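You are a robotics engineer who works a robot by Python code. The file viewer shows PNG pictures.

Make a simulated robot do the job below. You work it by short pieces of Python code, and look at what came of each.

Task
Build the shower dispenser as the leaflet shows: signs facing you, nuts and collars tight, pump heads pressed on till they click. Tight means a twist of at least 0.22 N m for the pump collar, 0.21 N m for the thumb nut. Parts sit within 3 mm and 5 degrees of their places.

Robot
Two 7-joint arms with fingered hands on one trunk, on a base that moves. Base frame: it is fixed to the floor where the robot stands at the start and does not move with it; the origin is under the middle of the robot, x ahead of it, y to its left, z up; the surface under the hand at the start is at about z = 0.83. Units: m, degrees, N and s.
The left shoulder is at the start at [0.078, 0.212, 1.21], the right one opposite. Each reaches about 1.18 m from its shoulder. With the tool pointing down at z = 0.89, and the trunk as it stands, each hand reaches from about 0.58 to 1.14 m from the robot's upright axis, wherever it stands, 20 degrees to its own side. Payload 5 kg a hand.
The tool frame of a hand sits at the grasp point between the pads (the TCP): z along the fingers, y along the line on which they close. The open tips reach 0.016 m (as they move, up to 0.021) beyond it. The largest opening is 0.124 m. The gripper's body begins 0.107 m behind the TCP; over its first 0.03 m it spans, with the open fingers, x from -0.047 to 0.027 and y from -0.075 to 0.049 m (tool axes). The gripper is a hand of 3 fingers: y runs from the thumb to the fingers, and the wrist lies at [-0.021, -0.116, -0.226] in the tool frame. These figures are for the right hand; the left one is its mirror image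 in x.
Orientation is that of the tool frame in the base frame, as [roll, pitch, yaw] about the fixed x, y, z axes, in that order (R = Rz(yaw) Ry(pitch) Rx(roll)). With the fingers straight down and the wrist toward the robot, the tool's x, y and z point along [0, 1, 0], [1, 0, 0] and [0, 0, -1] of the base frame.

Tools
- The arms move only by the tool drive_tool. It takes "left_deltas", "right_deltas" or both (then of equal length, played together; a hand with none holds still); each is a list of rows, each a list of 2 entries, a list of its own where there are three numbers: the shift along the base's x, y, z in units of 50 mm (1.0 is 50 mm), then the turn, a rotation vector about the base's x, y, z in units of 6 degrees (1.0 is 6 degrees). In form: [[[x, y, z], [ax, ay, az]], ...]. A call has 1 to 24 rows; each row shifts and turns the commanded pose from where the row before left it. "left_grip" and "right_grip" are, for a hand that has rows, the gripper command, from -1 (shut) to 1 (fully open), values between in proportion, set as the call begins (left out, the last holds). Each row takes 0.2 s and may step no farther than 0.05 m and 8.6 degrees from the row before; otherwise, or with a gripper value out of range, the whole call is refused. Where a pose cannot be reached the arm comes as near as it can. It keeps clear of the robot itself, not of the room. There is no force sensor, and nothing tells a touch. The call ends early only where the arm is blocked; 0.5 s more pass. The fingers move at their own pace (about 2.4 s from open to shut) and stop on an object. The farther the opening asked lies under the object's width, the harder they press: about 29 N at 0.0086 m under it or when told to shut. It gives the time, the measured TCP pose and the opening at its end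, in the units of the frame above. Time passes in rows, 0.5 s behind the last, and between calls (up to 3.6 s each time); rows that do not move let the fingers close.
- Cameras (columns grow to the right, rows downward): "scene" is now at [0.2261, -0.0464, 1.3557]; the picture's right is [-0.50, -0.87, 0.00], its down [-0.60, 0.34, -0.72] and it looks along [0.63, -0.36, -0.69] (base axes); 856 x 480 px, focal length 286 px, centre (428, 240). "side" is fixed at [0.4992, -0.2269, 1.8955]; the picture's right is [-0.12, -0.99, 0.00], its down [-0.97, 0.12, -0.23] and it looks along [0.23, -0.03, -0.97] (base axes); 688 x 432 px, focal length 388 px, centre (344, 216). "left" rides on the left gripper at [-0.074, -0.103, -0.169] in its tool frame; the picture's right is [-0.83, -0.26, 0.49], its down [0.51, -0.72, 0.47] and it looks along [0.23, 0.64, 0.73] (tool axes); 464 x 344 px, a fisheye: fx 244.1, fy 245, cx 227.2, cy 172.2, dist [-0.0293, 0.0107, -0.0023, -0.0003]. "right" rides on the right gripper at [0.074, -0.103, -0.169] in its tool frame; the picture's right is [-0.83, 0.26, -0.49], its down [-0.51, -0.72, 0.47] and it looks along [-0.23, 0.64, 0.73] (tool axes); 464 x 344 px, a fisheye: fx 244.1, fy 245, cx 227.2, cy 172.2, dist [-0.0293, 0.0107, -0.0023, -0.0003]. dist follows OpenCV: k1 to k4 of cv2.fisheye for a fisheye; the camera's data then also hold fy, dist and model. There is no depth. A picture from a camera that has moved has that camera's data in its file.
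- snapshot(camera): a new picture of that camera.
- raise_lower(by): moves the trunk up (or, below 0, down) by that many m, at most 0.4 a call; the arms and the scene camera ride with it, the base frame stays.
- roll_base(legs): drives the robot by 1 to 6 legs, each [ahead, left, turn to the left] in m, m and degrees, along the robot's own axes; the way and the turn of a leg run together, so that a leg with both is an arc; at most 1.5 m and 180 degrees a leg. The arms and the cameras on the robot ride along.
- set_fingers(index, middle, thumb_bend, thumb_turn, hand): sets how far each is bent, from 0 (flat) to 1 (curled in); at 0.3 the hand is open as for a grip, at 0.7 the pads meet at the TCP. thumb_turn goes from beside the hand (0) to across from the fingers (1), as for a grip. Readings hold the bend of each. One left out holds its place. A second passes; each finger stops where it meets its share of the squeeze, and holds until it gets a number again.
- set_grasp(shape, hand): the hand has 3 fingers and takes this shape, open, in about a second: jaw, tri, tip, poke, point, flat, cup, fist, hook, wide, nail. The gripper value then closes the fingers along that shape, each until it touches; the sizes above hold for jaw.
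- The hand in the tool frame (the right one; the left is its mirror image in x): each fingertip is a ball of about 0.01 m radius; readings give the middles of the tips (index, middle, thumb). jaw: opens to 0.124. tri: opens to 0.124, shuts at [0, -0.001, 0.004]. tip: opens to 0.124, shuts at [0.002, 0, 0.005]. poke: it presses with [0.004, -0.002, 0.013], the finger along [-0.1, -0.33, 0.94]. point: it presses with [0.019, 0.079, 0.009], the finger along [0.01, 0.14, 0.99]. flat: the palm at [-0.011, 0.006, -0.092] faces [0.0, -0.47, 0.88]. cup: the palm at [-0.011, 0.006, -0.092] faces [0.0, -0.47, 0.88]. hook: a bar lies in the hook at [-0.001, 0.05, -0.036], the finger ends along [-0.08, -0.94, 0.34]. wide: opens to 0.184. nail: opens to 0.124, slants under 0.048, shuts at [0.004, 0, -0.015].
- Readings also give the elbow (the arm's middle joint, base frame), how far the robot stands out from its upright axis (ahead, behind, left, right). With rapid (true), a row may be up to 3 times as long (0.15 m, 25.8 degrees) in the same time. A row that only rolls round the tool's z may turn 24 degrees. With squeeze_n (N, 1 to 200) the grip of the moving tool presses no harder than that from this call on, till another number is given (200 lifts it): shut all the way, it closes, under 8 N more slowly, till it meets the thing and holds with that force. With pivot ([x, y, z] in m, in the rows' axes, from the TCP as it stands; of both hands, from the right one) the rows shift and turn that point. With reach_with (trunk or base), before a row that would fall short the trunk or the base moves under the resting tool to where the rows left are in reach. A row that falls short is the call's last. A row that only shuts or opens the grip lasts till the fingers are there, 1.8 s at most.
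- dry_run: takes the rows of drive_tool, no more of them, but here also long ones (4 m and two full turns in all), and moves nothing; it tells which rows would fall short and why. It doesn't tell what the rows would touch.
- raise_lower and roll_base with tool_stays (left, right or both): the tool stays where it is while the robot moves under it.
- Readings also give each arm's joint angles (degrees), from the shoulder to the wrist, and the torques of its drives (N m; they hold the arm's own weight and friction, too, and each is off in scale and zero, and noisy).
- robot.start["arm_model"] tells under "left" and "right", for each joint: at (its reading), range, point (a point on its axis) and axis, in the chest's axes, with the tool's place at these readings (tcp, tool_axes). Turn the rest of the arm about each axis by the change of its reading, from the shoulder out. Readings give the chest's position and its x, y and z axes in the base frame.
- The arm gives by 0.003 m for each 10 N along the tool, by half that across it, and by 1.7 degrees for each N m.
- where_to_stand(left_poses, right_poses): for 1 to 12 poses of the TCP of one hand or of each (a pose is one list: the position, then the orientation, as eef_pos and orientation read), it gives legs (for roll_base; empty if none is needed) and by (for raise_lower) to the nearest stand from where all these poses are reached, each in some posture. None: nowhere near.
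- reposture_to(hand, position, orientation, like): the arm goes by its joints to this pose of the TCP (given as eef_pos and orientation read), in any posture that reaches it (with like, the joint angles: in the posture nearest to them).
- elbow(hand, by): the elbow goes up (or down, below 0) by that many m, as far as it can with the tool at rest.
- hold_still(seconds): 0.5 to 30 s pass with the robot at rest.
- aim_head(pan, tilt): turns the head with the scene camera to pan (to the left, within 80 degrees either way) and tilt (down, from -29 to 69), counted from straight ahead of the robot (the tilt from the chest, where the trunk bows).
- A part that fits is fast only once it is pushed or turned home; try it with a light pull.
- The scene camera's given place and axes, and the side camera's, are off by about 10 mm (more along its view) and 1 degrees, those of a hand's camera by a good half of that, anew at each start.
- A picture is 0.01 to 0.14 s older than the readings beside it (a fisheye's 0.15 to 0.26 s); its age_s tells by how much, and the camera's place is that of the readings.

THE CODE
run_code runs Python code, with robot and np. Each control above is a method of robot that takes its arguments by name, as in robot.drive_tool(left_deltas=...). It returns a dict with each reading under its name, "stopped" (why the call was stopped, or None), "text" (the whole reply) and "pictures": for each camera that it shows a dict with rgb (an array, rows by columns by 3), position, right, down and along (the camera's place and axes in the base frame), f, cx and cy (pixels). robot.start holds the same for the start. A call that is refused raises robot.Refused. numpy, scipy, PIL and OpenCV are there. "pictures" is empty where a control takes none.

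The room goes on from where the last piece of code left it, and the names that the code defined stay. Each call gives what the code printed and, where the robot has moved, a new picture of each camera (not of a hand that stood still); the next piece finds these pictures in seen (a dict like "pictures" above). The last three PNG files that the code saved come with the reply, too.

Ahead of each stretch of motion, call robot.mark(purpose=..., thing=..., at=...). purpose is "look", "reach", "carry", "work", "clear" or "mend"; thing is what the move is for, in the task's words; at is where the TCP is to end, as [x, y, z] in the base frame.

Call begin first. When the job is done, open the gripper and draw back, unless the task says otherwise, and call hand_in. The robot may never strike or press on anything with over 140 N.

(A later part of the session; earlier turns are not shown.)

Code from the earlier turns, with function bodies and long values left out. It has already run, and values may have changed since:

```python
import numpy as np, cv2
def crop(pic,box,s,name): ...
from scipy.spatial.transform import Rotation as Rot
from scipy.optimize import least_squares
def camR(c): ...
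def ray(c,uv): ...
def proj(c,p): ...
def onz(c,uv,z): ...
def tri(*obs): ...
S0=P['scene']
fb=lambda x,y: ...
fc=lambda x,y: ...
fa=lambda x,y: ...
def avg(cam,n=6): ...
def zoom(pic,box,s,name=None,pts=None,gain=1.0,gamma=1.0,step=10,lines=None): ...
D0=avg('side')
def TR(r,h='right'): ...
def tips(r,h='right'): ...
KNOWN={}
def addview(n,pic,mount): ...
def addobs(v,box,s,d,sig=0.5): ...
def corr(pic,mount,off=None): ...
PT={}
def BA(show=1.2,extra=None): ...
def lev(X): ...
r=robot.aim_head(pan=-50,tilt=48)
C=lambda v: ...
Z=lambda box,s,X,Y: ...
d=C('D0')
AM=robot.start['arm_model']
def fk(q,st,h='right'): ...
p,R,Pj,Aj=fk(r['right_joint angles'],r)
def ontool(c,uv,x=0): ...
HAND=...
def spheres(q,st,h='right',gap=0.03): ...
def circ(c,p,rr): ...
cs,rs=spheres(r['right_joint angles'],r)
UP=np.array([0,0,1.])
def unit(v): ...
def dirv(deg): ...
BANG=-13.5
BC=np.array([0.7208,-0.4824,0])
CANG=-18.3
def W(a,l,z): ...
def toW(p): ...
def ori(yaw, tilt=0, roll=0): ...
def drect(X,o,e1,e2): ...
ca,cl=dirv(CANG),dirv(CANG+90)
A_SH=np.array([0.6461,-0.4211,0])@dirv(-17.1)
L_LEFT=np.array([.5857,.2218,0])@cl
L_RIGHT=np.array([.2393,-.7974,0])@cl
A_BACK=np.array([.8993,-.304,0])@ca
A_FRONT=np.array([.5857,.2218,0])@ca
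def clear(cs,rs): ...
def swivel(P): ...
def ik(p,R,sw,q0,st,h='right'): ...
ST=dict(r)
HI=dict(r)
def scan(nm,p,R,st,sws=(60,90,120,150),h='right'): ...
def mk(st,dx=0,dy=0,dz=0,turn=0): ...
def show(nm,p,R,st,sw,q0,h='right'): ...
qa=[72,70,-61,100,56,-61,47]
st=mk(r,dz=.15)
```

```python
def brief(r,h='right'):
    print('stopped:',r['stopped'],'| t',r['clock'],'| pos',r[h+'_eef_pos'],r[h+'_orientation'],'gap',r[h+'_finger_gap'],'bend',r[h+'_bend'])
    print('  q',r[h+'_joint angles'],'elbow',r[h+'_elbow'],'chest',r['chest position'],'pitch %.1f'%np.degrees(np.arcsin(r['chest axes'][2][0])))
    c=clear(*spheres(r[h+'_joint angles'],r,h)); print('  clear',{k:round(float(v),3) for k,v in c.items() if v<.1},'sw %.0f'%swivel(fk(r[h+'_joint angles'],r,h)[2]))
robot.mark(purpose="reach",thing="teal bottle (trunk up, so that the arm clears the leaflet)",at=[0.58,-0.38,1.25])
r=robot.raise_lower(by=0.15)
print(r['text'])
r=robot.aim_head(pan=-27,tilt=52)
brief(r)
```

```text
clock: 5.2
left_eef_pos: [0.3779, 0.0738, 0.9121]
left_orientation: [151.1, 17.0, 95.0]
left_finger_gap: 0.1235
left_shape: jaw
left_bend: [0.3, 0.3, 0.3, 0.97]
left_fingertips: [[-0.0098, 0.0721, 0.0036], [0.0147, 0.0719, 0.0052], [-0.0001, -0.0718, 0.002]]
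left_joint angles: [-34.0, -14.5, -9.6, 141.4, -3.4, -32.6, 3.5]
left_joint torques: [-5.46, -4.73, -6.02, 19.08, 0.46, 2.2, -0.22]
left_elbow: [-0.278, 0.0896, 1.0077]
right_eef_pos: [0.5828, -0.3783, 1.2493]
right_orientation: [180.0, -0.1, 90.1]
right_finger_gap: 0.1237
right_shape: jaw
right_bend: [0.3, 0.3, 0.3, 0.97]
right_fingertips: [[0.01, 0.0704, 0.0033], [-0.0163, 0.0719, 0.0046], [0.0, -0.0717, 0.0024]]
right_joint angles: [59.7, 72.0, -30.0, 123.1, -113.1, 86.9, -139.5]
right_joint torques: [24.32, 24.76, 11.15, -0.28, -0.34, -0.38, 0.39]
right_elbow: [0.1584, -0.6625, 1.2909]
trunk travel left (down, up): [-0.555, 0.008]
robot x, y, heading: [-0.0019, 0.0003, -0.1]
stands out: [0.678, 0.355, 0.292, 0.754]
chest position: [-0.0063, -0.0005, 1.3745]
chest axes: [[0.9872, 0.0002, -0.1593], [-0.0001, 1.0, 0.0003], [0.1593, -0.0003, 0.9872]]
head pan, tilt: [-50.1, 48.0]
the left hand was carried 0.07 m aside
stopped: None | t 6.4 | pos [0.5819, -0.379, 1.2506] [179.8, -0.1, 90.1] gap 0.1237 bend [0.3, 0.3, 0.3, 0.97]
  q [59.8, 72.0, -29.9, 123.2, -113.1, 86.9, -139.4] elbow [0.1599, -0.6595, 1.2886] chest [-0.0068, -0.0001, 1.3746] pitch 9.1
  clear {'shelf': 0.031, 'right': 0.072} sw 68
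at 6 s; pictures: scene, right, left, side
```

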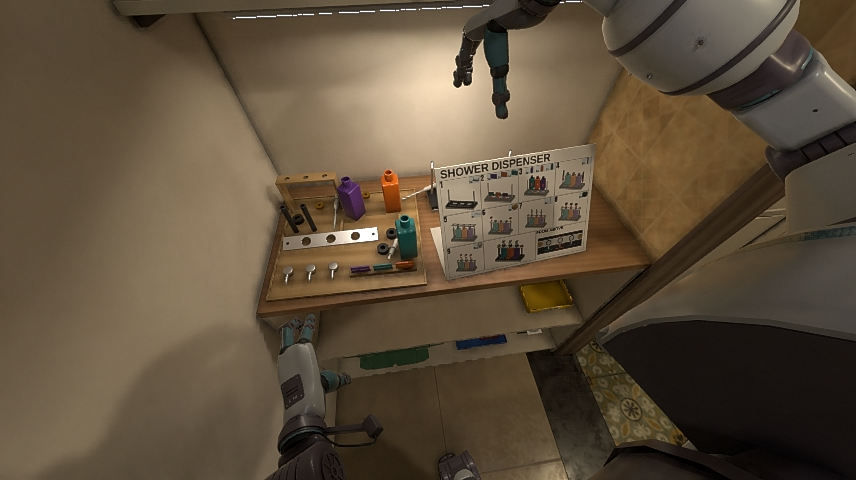

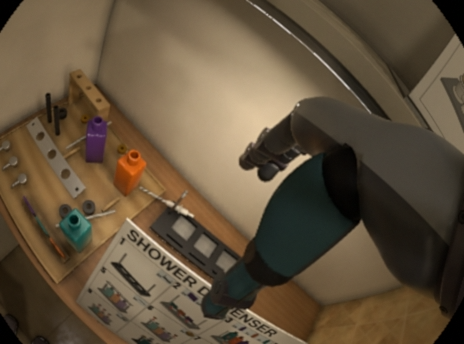

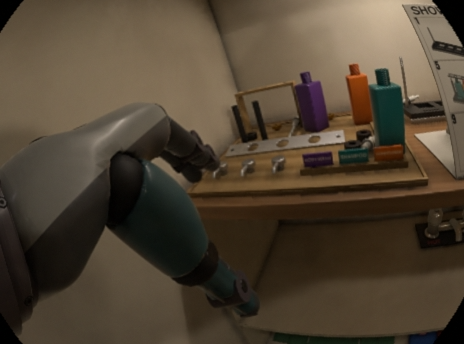

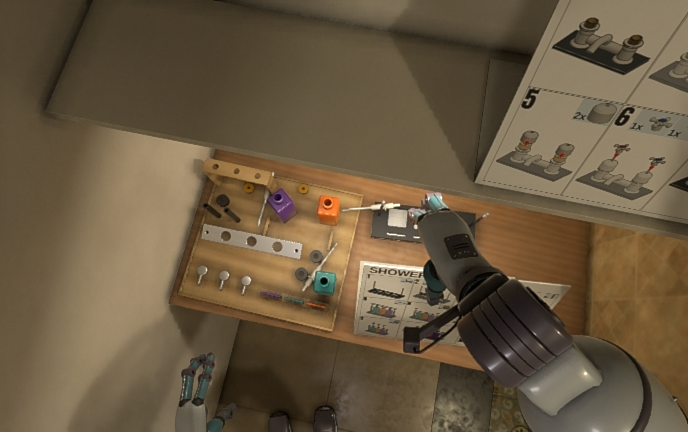

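```python
S3=avg('scene');addview('S3',S3,'scene');R1=avg('right');addview('R1',R1,'right');L1=avg('left');addview('L1',L1,'left');r1=r
def ik(p,R,sw,q0,st,h='right'):
    lim=np.array(AM[h]['range']); q=np.clip(np.array(q0,float),lim[:,0],lim[:,1]); sg=1 if h=='right' else -1
    for it in range(150):
        pp,RR,P,A=fk(q,st,h)
        e=np.r_[p-pp,.3*Rot.from_matrix(R@RR.T).as_rotvec()]
        J=np.r_[np.cross(A,pp-P).T,.3*A.T]*SG[h]
        es=0 if sw is None else np.radians((sw-sg*swivel(P)+180)%360-180)
        if np.linalg.norm(e)<2e-5 and abs(es)<.003: break
        Ji=J.T@np.linalg.inv(J@J.T+1e-5*np.eye(6)); dq=Ji@e
        if sw is not None:
            n=np.linalg.svd(J)[2][-1]; ds=np.radians(sg*(swivel(fk(q+n*.1,st,h)[2])-swivel(P)))/np.radians(.1)
            if abs(ds)>1e-3: dq=dq+n*np.clip(es/ds,-.2,.2)
        dq=np.degrees(dq); dq*=min(1,15/np.abs(dq).max()); q=np.clip(q+dq,lim[:,0],lim[:,1])
    return q,np.linalg.norm(e)*1000,-np.degrees(es)
SG={'right':1,'left':1}
for nm,st in (('here',r),('+.08',mk(r,.076,-.025)),('+.14',mk(r,.133,-.044)),('+.1 turn-15',mk(r,.095,-.03,0,-15))):
  for t in (-20,):
    for sw in (80,100,120,140):
        show(f'{nm} slot3 t{t}',W(-.048,-.072,.872),ori(BANG,t),st,sw,qa)
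def near(v,pad=0):
    c=C(v);return [proj(c,PT[k]) for k in PT]
zoom(R1,(0,60,260,344),5,'a.png',gamma=.7,pts=near('R1'))
zoom(L1,(195,0,464,200),5.5,'b.png',gamma=.7,pts=near('L1'))
```

```text
here slot3 t-20 sw 80 [ 49.  62. -48.  82.  61. -67.  29.] err 0 {'leaf': -0.01, 'back': 0.077}
here slot3 t-20 sw 100 [ 76.  67. -88.  82.  73. -55.  35.] err 0 {'leaf': 0.013, 'back': 0.077}
here slot3 t-20 sw 120 [ 104.   63. -129.   82.   85.  -41.   38.] err 0 {'leaf': 0.032, 'back': 0.077}
here slot3 t-20 sw 127 [ 126.   52. -147.   87.  103.  -26.   37.] err 247 {'shelf': 0.001, 'back': 0.032}
+.08 slot3 t-20 sw 80 [ 32.  66. -34.  96.  57. -69.  35.] err 0 {'leaf': -0.015, 'back': 0.077, 'right': 0.06}
+.08 slot3 t-20 sw 100 [ 68.  74. -82.  96.  66. -56.  43.] err 0 {'leaf': 0.012, 'back': 0.077, 'right': 0.043}
+.08 slot3 t-20 sw 120 [ 111.   69. -137.   96.   75.  -41.   50.] err 0 {'leaf': 0.034, 'back': 0.077, 'right': 0.071}
+.08 slot3 t-20 sw 121 [ 129.   62. -147.  100.   79.  -31.   54.] err 211 {'shelf': -0.004, 'back': 0.022}
+.14 slot3 t-20 sw 80 [ 17.  67. -21. 106.  54. -71.  38.] err 0 {'leaf': -0.018, 'back': 0.077, 'right': 0.033}
+.14 slot3 t-20 sw 100 [ 55.  79. -71. 106.  61. -57.  48.] err 0 {'leaf': 0.012, 'back': 0.077, 'right': 0.017}
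+.14 slot3 t-20 sw 120 [ 118.   73. -145.  106.   67.  -42.   58.] err 0 {'leaf': 0.033, 'back': 0.077, 'right': 0.046}
+.14 slot3 t-20 sw 114 [ 133.   70. -147.  109.   67.  -38.   61.] err 203 {'shelf': -0.003, 'back': 0.015, 'right': 0.056}
+.1 turn-15 slot3 t-20 sw 80 [ 60.  54. -64.  91.  59. -69.  34.] err 0 {'leaf': -0.014, 'back': 0.077, 'right': 0.068}
+.1 turn-15 slot3 t-20 sw 100 [ 84.  56. -99.  91.  69. -56.  41.] err 0 {'leaf': 0.012, 'back': 0.077, 'right': 0.052}
+.1 turn-15 slot3 t-20 sw 120 [ 105.   51. -130.   91.   78.  -41.   47.] err 0 {'leaf': 0.034, 'back': 0.077}
+.1 turn-15 slot3 t-20 sw 134 [ 123.   36. -147.   95.   95.  -21.   50.] err 214 {'shelf': -0.009, 'back': 0.036}
at 6 s; pictures: a.png, b.png
```

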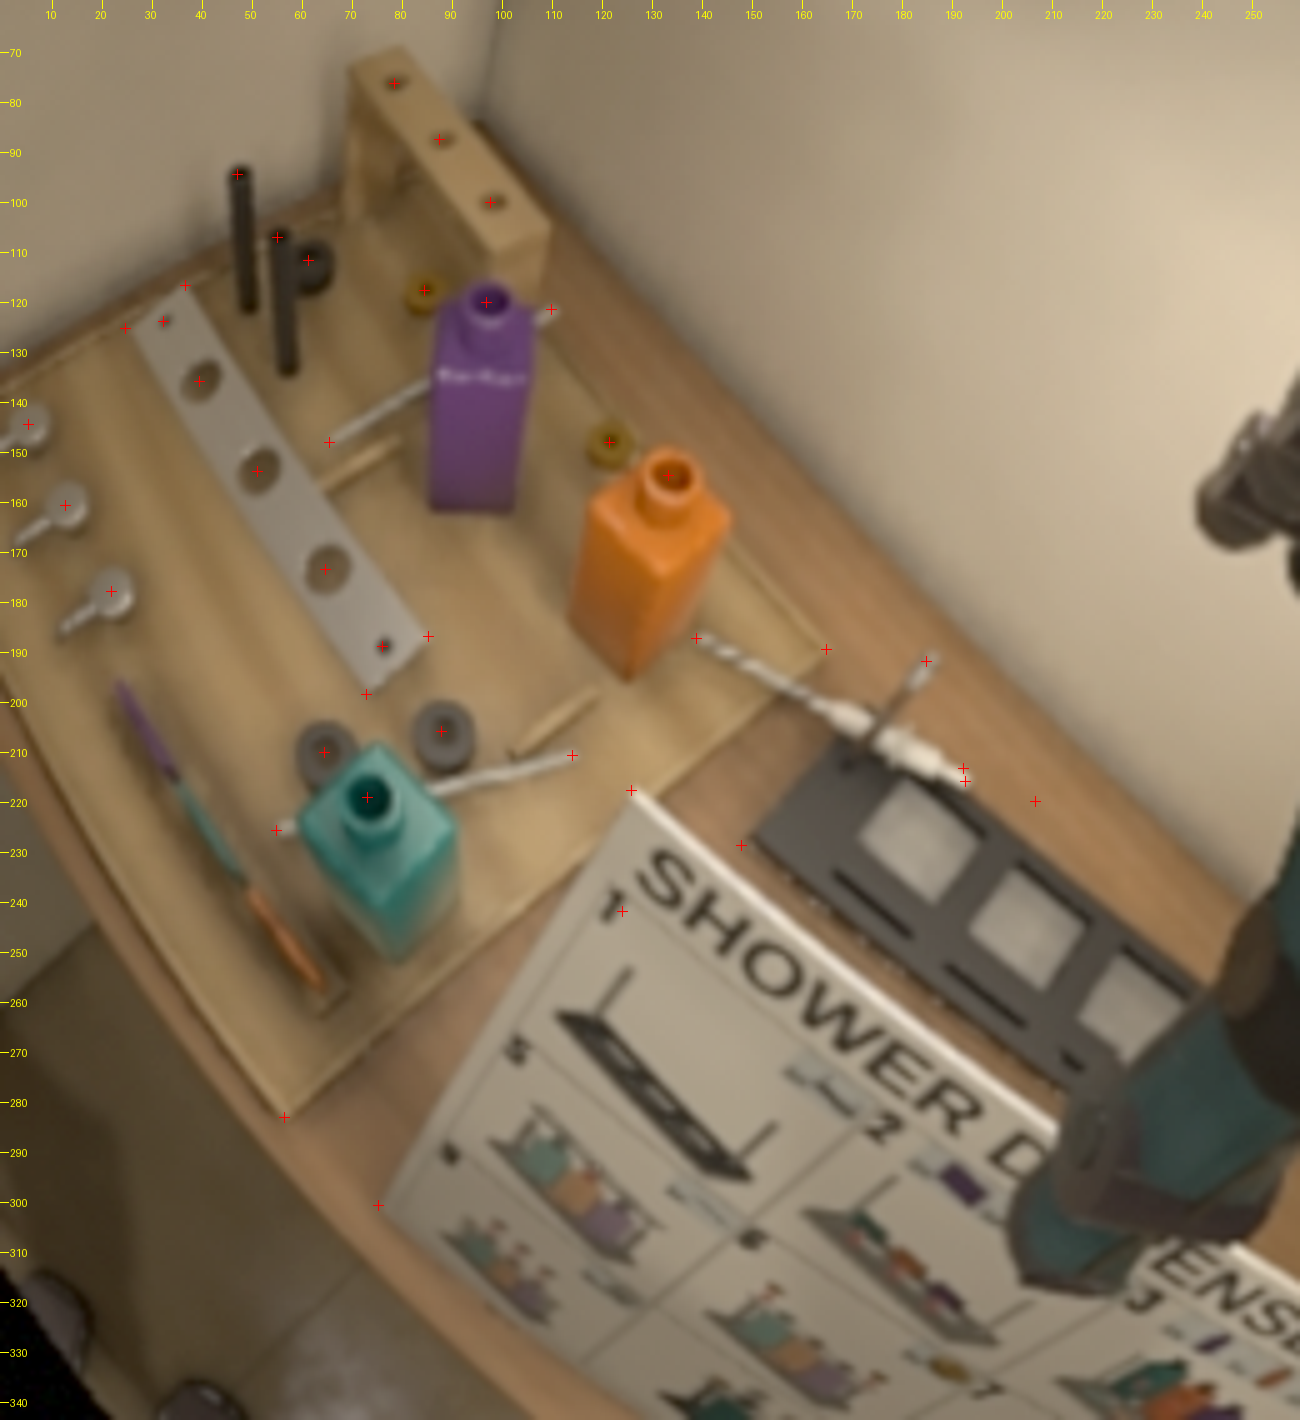

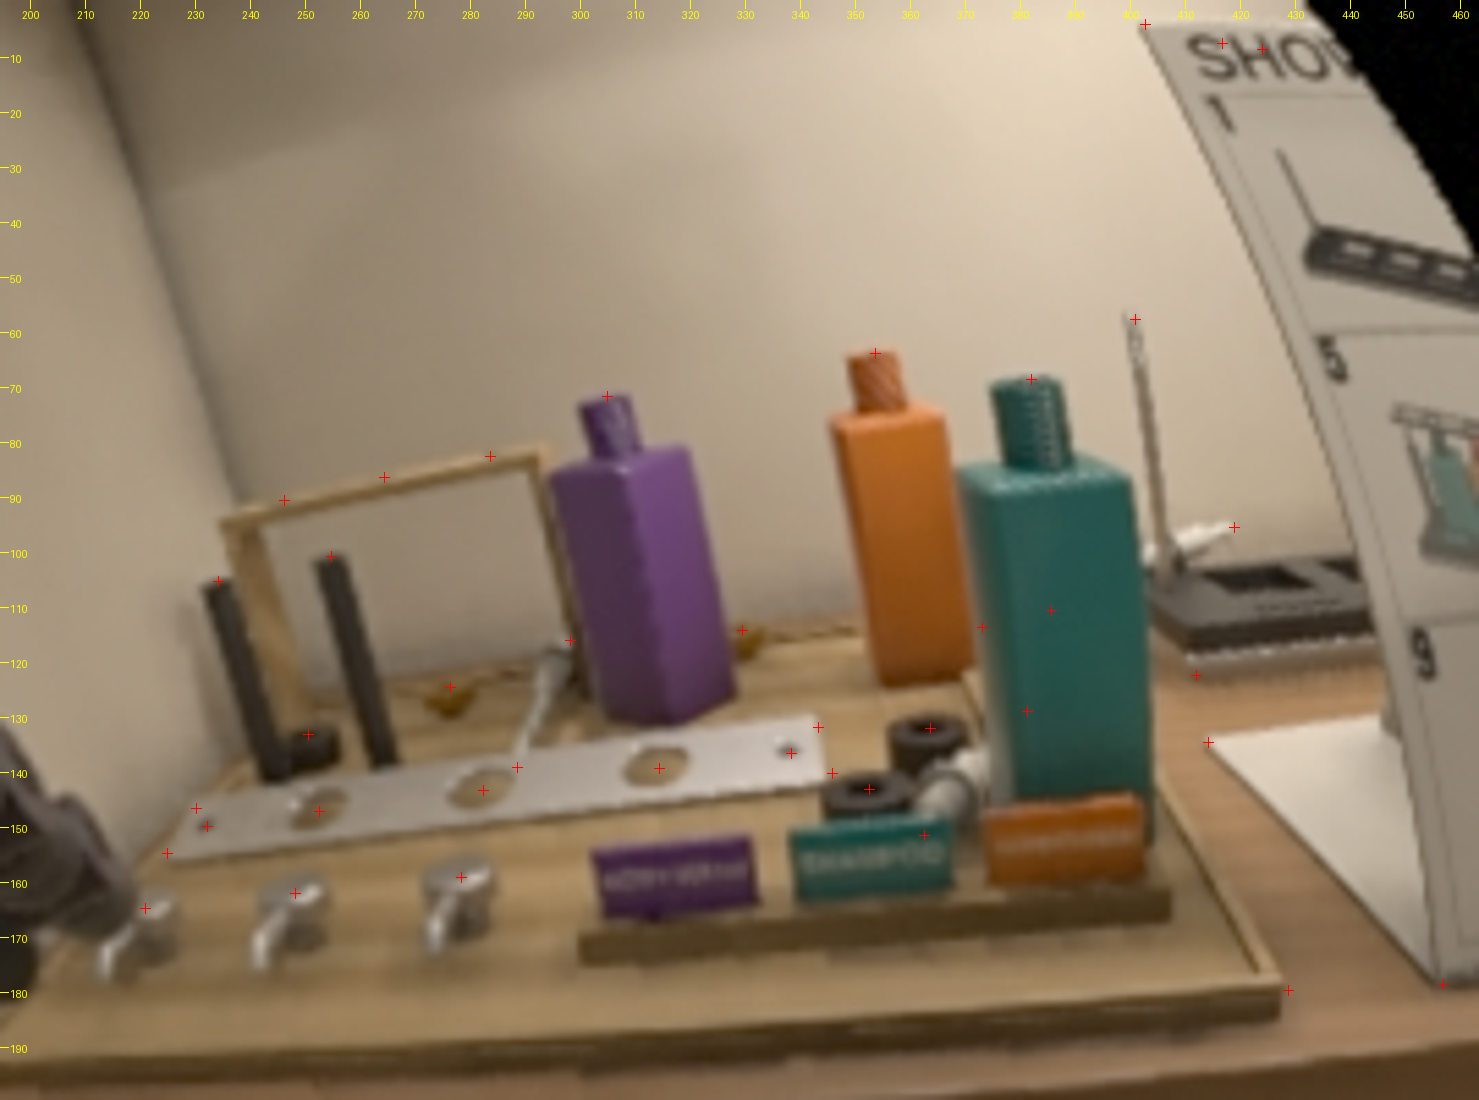

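```python
addobs('R1',(0,60),5,{'teal top':(369,797),'orange top':(672,473),'purple top':(489,301),'nut1':(428,290),'nut2':(611,442),'colA':(310,259),'colB':(444,731),'sp1top':(240,173),'sp2top':(282,237),'plate hL':(166,321),'plate hR':(384,646),'plate h1':(201,381),'plate h2':(260,471),'plate h3':(328,568),'rack h1':(397,82),'rack h2':(443,139),'rack h3':(493,202),'tray FR':(287,1117),'pump2 tip':(574,756),'plate FL':(129,327),'plate FR':(369,692),'plate BR':(429,637),'leaf TL':(633,789),'head2':(68,505),'head3':(113,591),'pump3 top':(970,777),'studL top':(932,659)})
addobs('L1',(195,0),5.5,{'teal top':(1025,379),'orange top':(871,353),'purple top':(603,397),'colB':(927,725),'colC':(868,789),'sp2top':(330,556),'plate hL':(207,825),'plate hR':(788,749),'plate h1':(319,808),'plate h2':(481,787),'plate h3':(656,766),'tray FR':(1281,980),'foot BL':(1204,738),'leaf TL':(1138,27),'studL top':(1130,315),'pump3 top':(1231,526),'plate BR':(815,714),'plate FR':(828,783),'leaf BL':(1436,985)},.6)
BA(extra=lev)
l1=C('L1')
for nm,(a0,a2,ad,al) in {'purple L':((157,712),(170,805),(150,428),(590,851)),'purple R':((478,663),(466,676),(430,490),(752,835)),'teal L':((540,658),(524,655),(482,506),(788,829)),'teal R':((843,607),(797,532),(745,562),(950,815)),'orange L':((908,602),(853,505),(795,578),(983,809)),'orange R':((1207,555),(1107,387),(1067,636),(1140,794))}.items():
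    print(nm,*tri((C('S0'),Z((320,255),12,*a0)),(C('S2'),Z((235,250),10,*a2)),(C('D0'),Z((250,262),14,*ad)),(l1,Z((195,0),5.5,*al))))
def onplane(c,uv,p0,n):
    o,dd=ray(c,uv); return o+dd*((p0-o)@n)/(dd@n)
for nm,xy in {'teal sign bottomL':(795,903),'teal sign bottomR':(955,888)}.items(): print(nm,onplane(l1,Z((195,0),5.5,*xy),np.array([.5583,-.086,0])-.002*ca,ca))
for nm,xy in {'shoulder FL':(985,490),'shoulder FR':(1132,480)}.items(): print(nm,onplane(l1,Z((195,0),5.5,*xy),PT['teal top']-.025*dirv(-13),dirv(-13)))
print({k:PT[k] for k in ['teal top','orange top','purple top','studL top','foot BL','plate h2']})
def simpath(q0,q1,st,n=13):
    p0=fk(q0,st)[0];p1=fk(q1,st)[0]
    for s in np.linspace(0,1,n):
        q=np.array(q0)*(1-s)+np.array(q1)*s;p,R,P,A=fk(q,st);v=p-p0;u=unit(p1-p0);dev=np.linalg.norm(v-u*np.clip(v@u,0,np.linalg.norm(p1-p0)))
        cs,rs=spheres(q,st);cs=np.r_[cs,[p+R@[0,.075,0],p+R@[0,-.075,0]]];rs=np.r_[rs,.02,.02]
        print('%.2f'%s,p.round(3),'a %.2f dev %.2f'%(p@ca,dev),{k:round(float(v),3) for k,v in clear(cs,rs).items() if v<.1})
q1=show('hover',np.array([.55,-.16,1.15]),ori(-13),r,80,qa)
simpath(r['right_joint angles'],q1,r)
```

```text
rms 0.2523069210589983
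   L1 plate FR [-0.2 -1.3]
   R0 studL top [ 1.2 -1.2]
   S0 base FL [0.1 1.9]
scene [-2.2  2.3  4. ] [-0.02 -0.69 -0.29]
side [ 2.2 -2.   7.5] [ 0.88  0.24 -0.31]
right [-3.8  1.5  2. ] [ 0.46 -0.52  0.56]
left [ 0.1  0.4 -2.8] [-0.07 -0.02  0.13]
purple L [ 0.5796 -0.0287  0.8713] [array([-0.2,  0. ]), array([-0.5,  0.6]), array([ 0.6, -0.1]), array([-0. , -0.3])]
purple R [ 0.5629 -0.0766  0.8711] [array([-0.1,  0.2]), array([0.2, 0.1]), array([-0.3, -0.2]), array([ 0.5, -0.2])]
teal L [ 0.5584 -0.0859  0.872 ] [array([0. , 0.1]), array([ 0.3, -0.2]), array([-0.3, -0. ]), array([0.1, 0. ])]
teal R [ 0.5429 -0.1326  0.8713] [array([0.2, 0.4]), array([ 0.1, -0.3]), array([-0.3, -0.2]), array([ 0.1, -0.1])]
orange L [ 0.5386 -0.142   0.8725] [array([-0. ,  0.1]), array([-0., -0.]), array([-0.1, -0.1]), array([ 0.2, -0. ])]
orange R [ 0.5229 -0.1893  0.8723] [array([ 0.2, -0. ]), array([0.1, 0. ]), array([-0.4, -0.2]), array([0.4, 0. ])]
teal sign bottomL [ 0.5566 -0.0847  0.8493]
teal sign bottomR [ 0.5411 -0.1317  0.8492]
shoulder FL [ 0.5613 -0.1652  0.9568]
shoulder FR [ 0.5504 -0.212   0.9547]
{'teal top': array([ 0.5798, -0.1959,  0.9841]), 'orange top': array([ 0.7662, -0.2251,  0.9836]), 'purple top': array([ 0.7935, -0.1062,  0.9838]), 'studL top': array([ 0.751 , -0.3601,  0.9853]), 'foot BL': array([ 0.6345, -0.2948,  0.8331]), 'plate h2': array([ 0.7206, -0.0074,  0.8489])}
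hover sw 80 [ 85.  54. -73. 134.  50. -99.  86.] err 0 {}
0.00 [ 0.583 -0.378  1.252] a 0.67 dev 0.00 {'shelf': 0.031, 'right': 0.072}
0.08 [ 0.581 -0.254  1.274] a 0.63 dev 0.07 {'shelf': 0.05, 'right': 0.073}
0.17 [ 0.564 -0.156  1.332] a 0.58 dev 0.17 {'shelf': 0.077, 'right': 0.076}
0.25 [ 0.551 -0.097  1.408] a 0.55 dev 0.26 {'right': 0.081}
0.33 [ 0.557 -0.079  1.481] a 0.55 dev 0.33 {'right': 0.088}
0.42 [ 0.586 -0.088  1.527] a 0.58 dev 0.37 {'shelf': 0.087, 'right': 0.096}
0.50 [ 0.629 -0.109  1.534] a 0.63 dev 0.37 {'shelf': 0.073}
0.58 [ 0.671 -0.128  1.5  ] a 0.68 dev 0.35 {'shelf': 0.018}
0.67 [ 0.697 -0.138  1.435] a 0.70 dev 0.30 {'shelf': 0.001}
0.75 [ 0.696 -0.14   1.353] a 0.70 dev 0.24 {'shelf': 0.003}
0.83 [ 0.668 -0.14   1.271] a 0.68 dev 0.16 {'shelf': 0.04}
0.92 [ 0.616 -0.144  1.2  ] a 0.63 dev 0.08 {}
1.00 [ 0.55 -0.16  1.15] a 0.57 dev 0.00 {}
at 6 s; pictures: none, as the robot has not moved
```

```python
CMD={h:TR(r,h) for h in('right','left')}; LAST={'r':r}
def gv(op): return float(np.clip(op/0.062-1,-1,1))
def plan(wps,h='right',v=.04,w=7.,start=None):
    # wps: (pos,R or None[,step m[,step deg]]); corners are rounded by a moving average
    p,R=CMD[h] if start is None else start; Ps=[p];Rs=[R];T=[0.]
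    for wp in wps:
        p2=np.array(wp[0],float);R2=Rs[-1] if len(wp)<2 or wp[1] is None else wp[1]
        vv=wp[2] if len(wp)>2 else v; ww=wp[3] if len(wp)>3 else w
        t=max(np.linalg.norm(p2-Ps[-1])/vv,np.degrees(Rot.from_matrix(R2@Rs[-1].T).magnitude())/ww,1e-3)
        Ps.append(p2);Rs.append(R2);T.append(T[-1]+t)
    from scipy.spatial.transform import Slerp
    sl=Slerp(T,Rot.from_matrix(np.array(Rs)));Ps=np.array(Ps)
    win=min(1.5,T[-1]*.6); n=max(1,int(np.ceil(T[-1]+win-.05))); out=[]
    for i in range(1,n+1):
        t=i*(T[-1]+win)/n; ts=np.clip(np.linspace(t-win,t,9),0,T[-1])
        out.append((np.array([np.interp(ts,T,Ps[:,k]).mean() for k in range(3)]),sl(ts).mean().as_matrix()))
    out[-1]=(Ps[-1],Rs[-1]); return out
def torows(poses,h='right'):
    p,R=CMD[h];rows=[]
    for p2,R2 in poses:
        rows.append([((p2-p)/.05).round(5).tolist(),(np.degrees(Rot.from_matrix(R2@R.T).as_rotvec())/6).round(5).tolist()]);p,R=p2,R2
    return rows
def run(poses,h='right',grip=None,quiet=False,**kw):
    for i in range(0,len(poses),24):
        part=poses[i:i+24]; a={h+'_deltas':torows(part,h)}
        if grip is not None and i==0: a[h+'_grip']=grip
        rr=robot.drive_tool(**a,**kw); LAST['r']=rr; CMD[h]=part[-1]
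        if rr['stopped']: print('STOPPED',rr['text'][-600:]); CMD[h]=TR(rr,h); break
    if not quiet:
        brief(rr,h); p,R=TR(rr,h); print('  off cmd mm',((p-CMD[h][0])*1000).round(1),'deg',np.degrees(Rot.from_matrix(R@CMD[h][1].T).as_rotvec()).round(2))
    return rr
def go(wps,h='right',grip=None,v=.04,w=7.,**kw): return run(plan(wps,h,v,w),h,grip,**kw)
def check(poses,h='right',sws=(None,),dry=True):
    st=LAST['r']
    for sw in sws:
        q=np.array(st[h+'_joint angles'],float);worst={};s0=swivel(fk(q,st,h)[2])*(1 if h=='right' else -1);emax=0
        for i,(p,R) in enumerate(poses):
            q,e,es=ik(p,R,None if sw is None else s0+(sw-s0)*(i+1)/len(poses),q,st,h);emax=max(emax,e)
            for k,x in clear(*spheres(q,st,h)).items():
                if x<worst.get(k,(9,))[0]: worst[k]=(round(float(x),3),i)
        print('check sw',sw,'n',len(poses),'end q',q.round(0),'sw %.0f err %.1f'%(swivel(fk(q,st,h)[2]),emax),{k:x for k,x in worst.items() if x[0]<.08})
    if dry and len(poses)<=24: print('  dry:',robot.dry_run(**{h+'_deltas':torows(poses,h)})['text'].split('\n')[0])
tb=PT['teal top'].copy(); Rb=ori(-13)
ps=plan([([.575,-.24,1.15],Rb),([tb[0],tb[1]+.002,1.03],Rb)])
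check(ps,sws=(None,60))
robot.mark(purpose="reach",thing="teal bottle",at=[tb[0],tb[1],0.94])
r=run(ps,grip=gv(.085))
print(r['right_fingertips'])
```

```text
check sw None n 9 end q [  52.   50.  -51.  129. -150.   96. -109.] sw 66 err 0.0 {'leaf': (0.062, 8), 'shelf': (0.039, 0), 'right': (0.073, 0)}
check sw 60 n 9 end q [  46.   47.  -44.  129. -152.   98. -114.] sw 60 err 0.0 {'leaf': (0.062, 8), 'shelf': (0.039, 0), 'right': (0.074, 0)}
  dry: every row is in reach
stopped: None | t 8.7 | pos [0.5791, -0.1931, 1.0295] [-179.8, 0.2, 77.0] gap 0.0859 bend [0.43, 0.42, 0.42, 0.99]
  q [51.8, 50.1, -51.7, 128.3, -149.3, 96.1, -109.2] elbow [0.2512, -0.5637, 1.1482] chest [-0.0089, -0.0009, 1.3747] pitch 8.8
  clear {'leaf': 0.062} sw 66
  off cmd mm [-0.7  0.8 -0.5] deg [-0.15  0.24 -0.  ]
[[0.0082, 0.0524, 0.0053], [-0.0155, 0.0515, 0.0049], [-0.0006, -0.0534, 0.0036]]
at 9 s; pictures: scene, right, side
```

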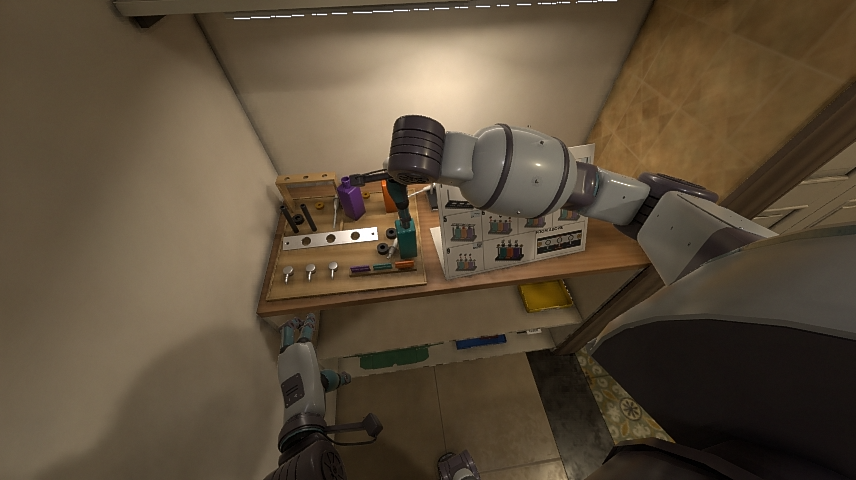

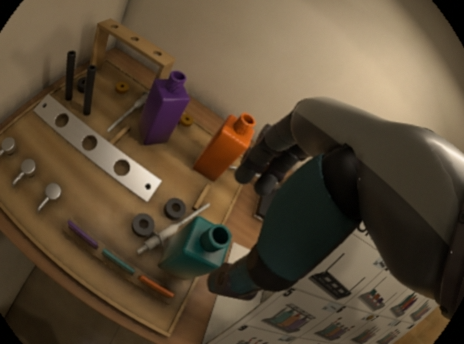

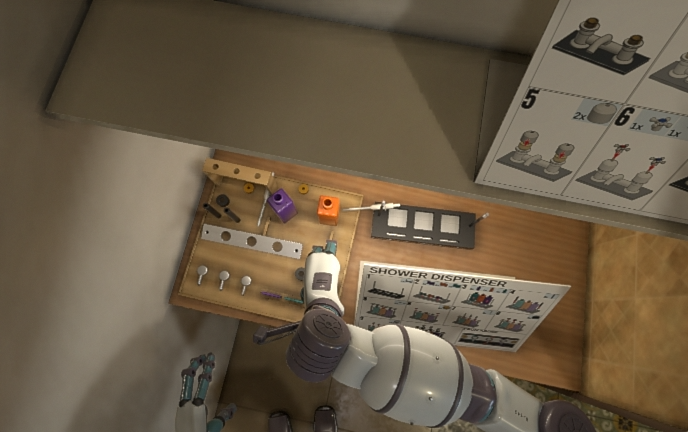

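```python
R2=avg('right');addview('R2',R2,'right');L2=avg('left');addview('L2',L2,'left');D1=avg('side',10);addview('D1',D1,'side');r2=r
zoom(R2,(0,10,290,344),4.5,'a.png',gamma=.65,pts=list(proj(C('R2'),tips(r))))
zoom(L2,(300,0,464,150),8,'b.png',gamma=.7,pts=list(proj(C('L2'),tips(r))))
zoom(D1,(335,190,495,260),9.5,'c.png',gamma=.8)
```

```text
at 9 s; pictures: a.png, b.png, c.png
```

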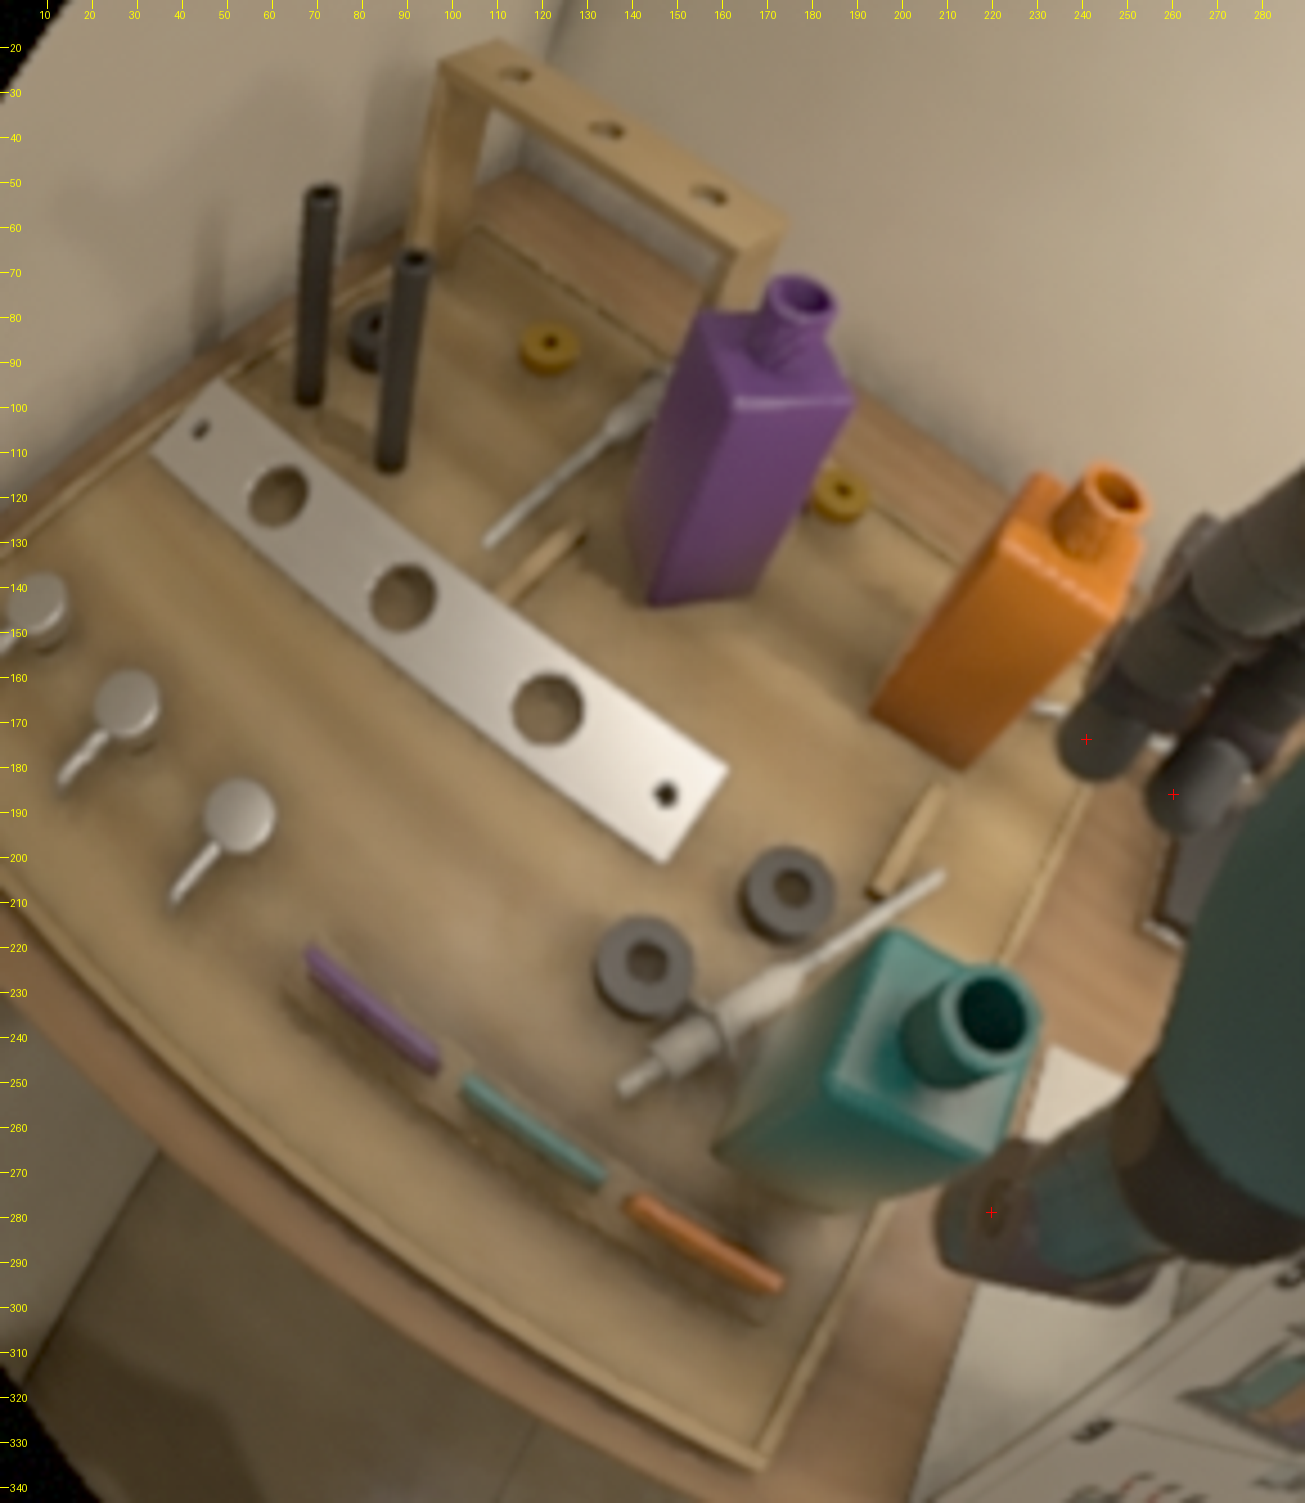

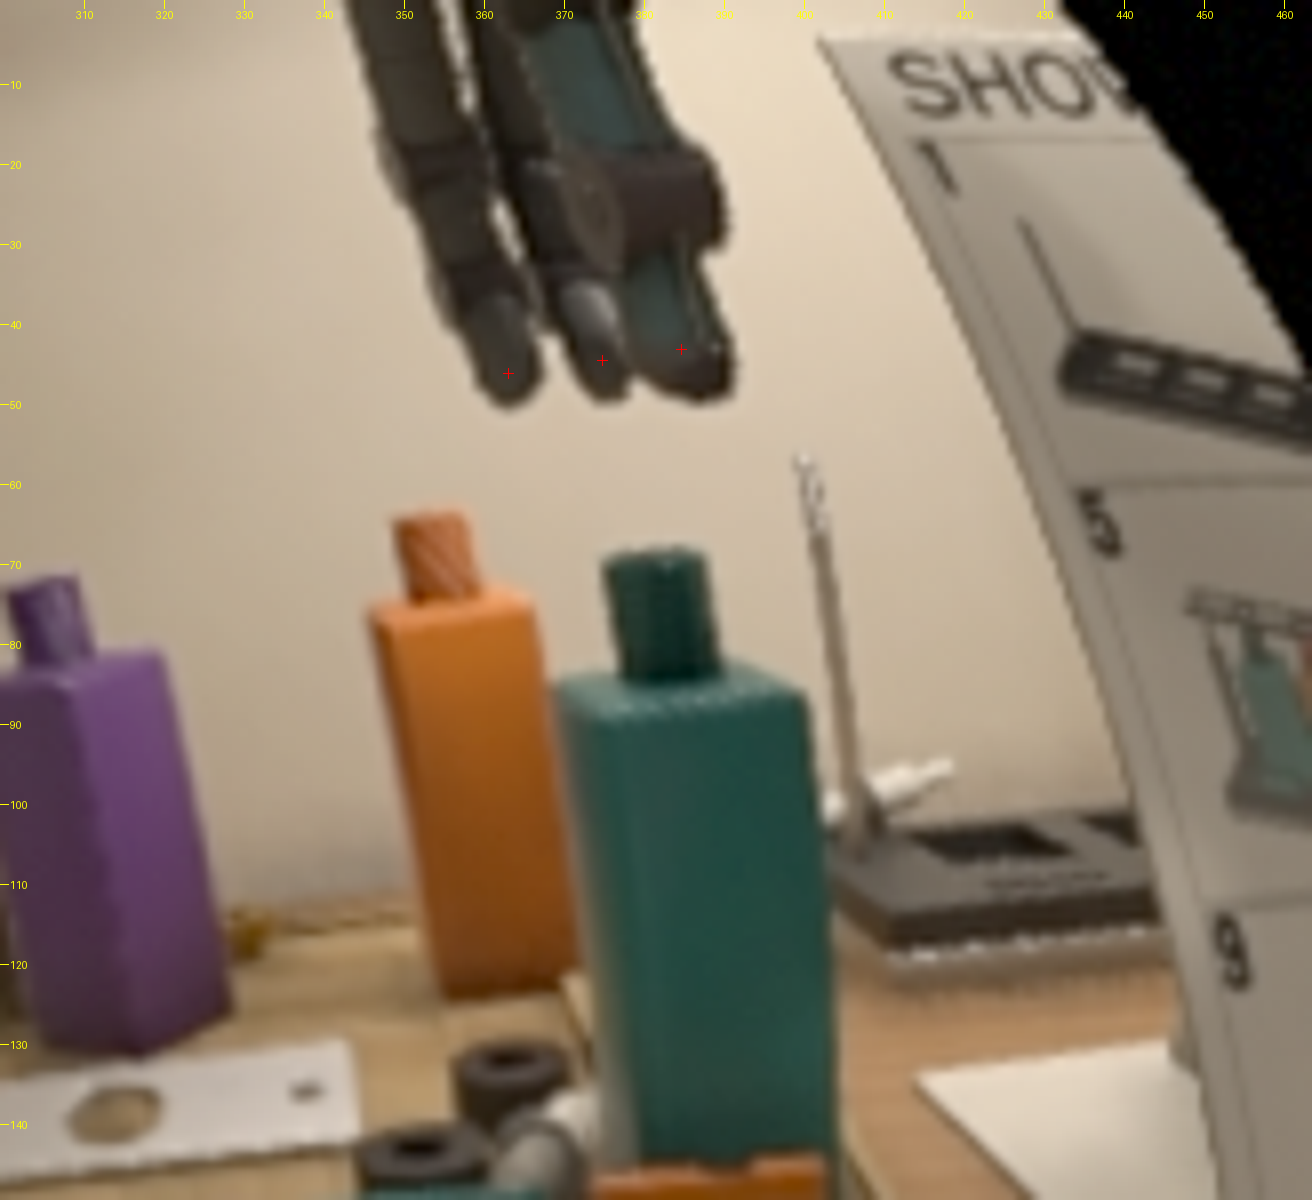

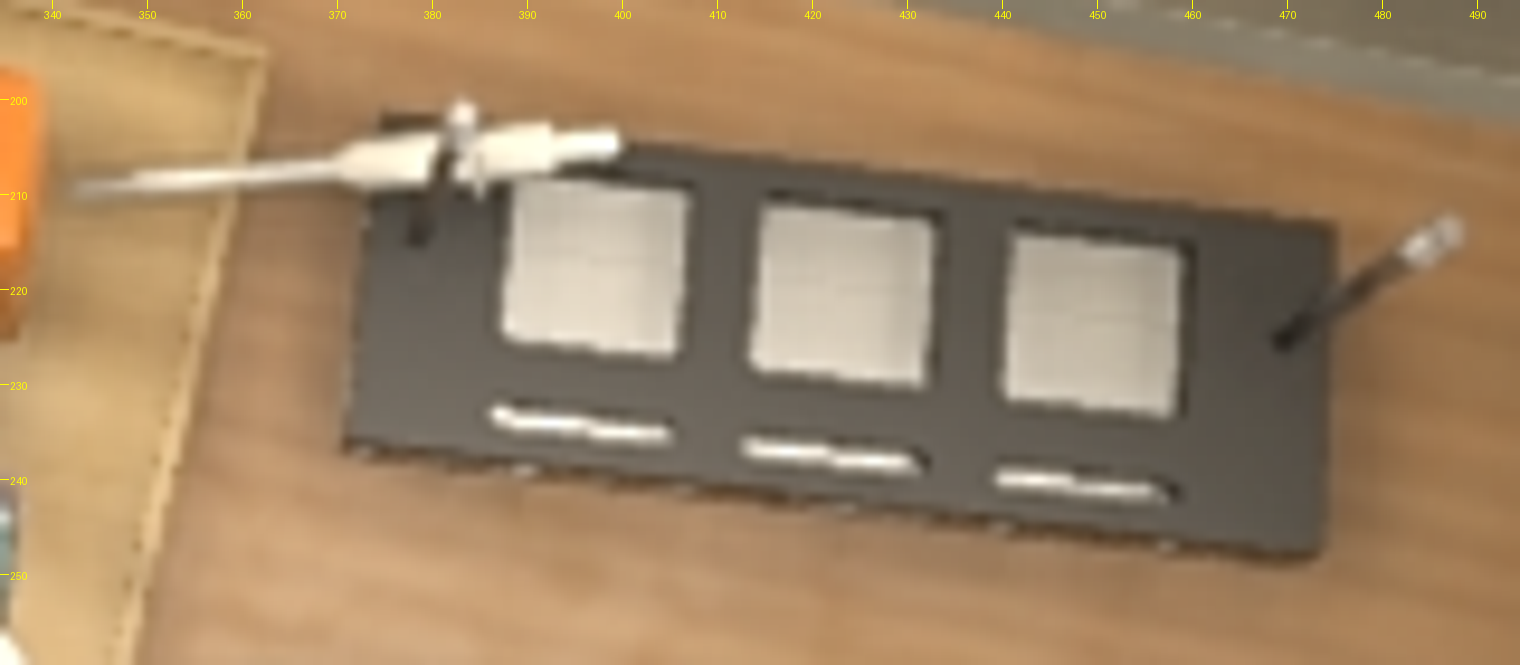

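```python
addobs('R2',(0,10),4.5,{'teal top':(992,1014),'orange top':(1117,490),'purple top':(803,297),'nut1':(550,342),'nut2':(843,490),'colB':(793,888),'colC':(648,963),'sp1top':(323,193),'sp2top':(415,258),'plate hL':(200,430),'plate hR':(666,795),'plate h1':(278,496),'plate h2':(403,598),'plate h3':(548,709),'rack h1':(517,75),'rack h2':(608,130),'rack h3':(709,195),'tray FR':(762,1472),'pump2 tip':(945,875),'pump2 top':(618,1092),'pump1 tip':(485,546),'plate FL':(149,452),'plate FR':(664,865),'plate BR':(731,767),'plate BL':(218,377),'head1':(38,603),'head2':(128,703),'head3':(240,816),'foot BL':(1050,1044)},.4)
addobs('R2',(0,10),4.5,{'i2':(1094,744),'m2':(1184,797)},.8);addobs('L2',(300,0),8,{'i2':(507,372),'m2':(602,368),'teal top':(653,553),'orange top':(429,514),'foot BL':(915,1077),'leaf TL':(817,39)},.6)
tp=tips(r2);KNOWN['i2']=(tp[0],.001);KNOWN['m2']=(tp[1],.001)
BA(extra=lev)
c=C('R2');zz=lambda X,Y:Z((0,10),4.5,X,Y)
for xy in [(893,928),(826,1092),(995,1160)]: print(onz(c,zz(*xy),.957))
print('bottom',onz(c,zz(712,1152),.837),onz(c,zz(868,712),.837),onz(c,zz(962,771),.837),onz(c,zz(647,606),.837),onz(c,zz(756,594),.837))
print({k:PT[k] for k in ['teal top','orange top','purple top','studL top','foot BL','plate h2']})
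def boxlines(c,ctr,yaw,hx,hy,z0,z1):
    e1,e2=dirv(yaw),dirv(yaw+90);cs=[np.r_[ctr[:2],0]+sx*hx*e1+sy*hy*e2 for sx,sy in((1,1),(1,-1),(-1,-1),(-1,1),(1,1))]
    seg=lambda a,b:proj(c,np.linspace(a,b,8))
    return [seg(cs[i]+z*UP,cs[i+1]+z*UP) for i in range(4) for z in(z0,z1)]+[seg(p+z0*UP,p+z1*UP) for p in cs[:4]]
def ring(c,ctr,rad,R=np.eye(3)):
    t=np.linspace(0,2*np.pi,33)[:,None];return proj(c,ctr+rad*(np.cos(t)*R[:,0]+np.sin(t)*R[:,1]))
L=[]
for k,y in(('teal top',-13),('orange top',-12),('purple top',25)): L+=boxlines(c,PT[k],y,.024,.024,.837,.957)+[ring(c,PT[k],.012)]
zoom(R2,(120,60,270,290),6,'a.png',gamma=.65,lines=L)
```

```text
rms 0.2519354633122641
   L1 plate FR [-0.3 -1.2]
   R0 studL top [ 1.3 -1.2]
   S0 base FL [0.1 1.9]
scene [-2.1  2.4  4.7] [ 0.01 -0.69 -0.28]
side [ 2.2 -1.4  9.6] [ 0.85  0.22 -0.3 ]
right [-4.8  1.6  1.8] [ 0.48 -0.56  0.56]
left [ 1.3 -0.9 -2.7] [-0.02 -0.11  0.11]
[ 0.6069 -0.1811  0.957 ]
[ 0.5611 -0.17    0.957 ]
[ 0.5533 -0.2147  0.957 ]
bottom [ 0.5645 -0.1708  0.837 ] [ 0.7544 -0.1998  0.837 ] [ 0.7423 -0.2447  0.837 ] [ 0.7659 -0.0992  0.837 ] [ 0.7919 -0.1413  0.837 ]
{'teal top': array([ 0.579 , -0.1958,  0.9856]), 'orange top': array([ 0.7646, -0.2247,  0.9854]), 'purple top': array([ 0.7916, -0.1063,  0.9853]), 'studL top': array([ 0.7493, -0.3591,  0.9869]), 'foot BL': array([ 0.6338, -0.2943,  0.8349]), 'plate h2': array([ 0.7191, -0.0081,  0.8512])}
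at 9 s; pictures: a.png
```

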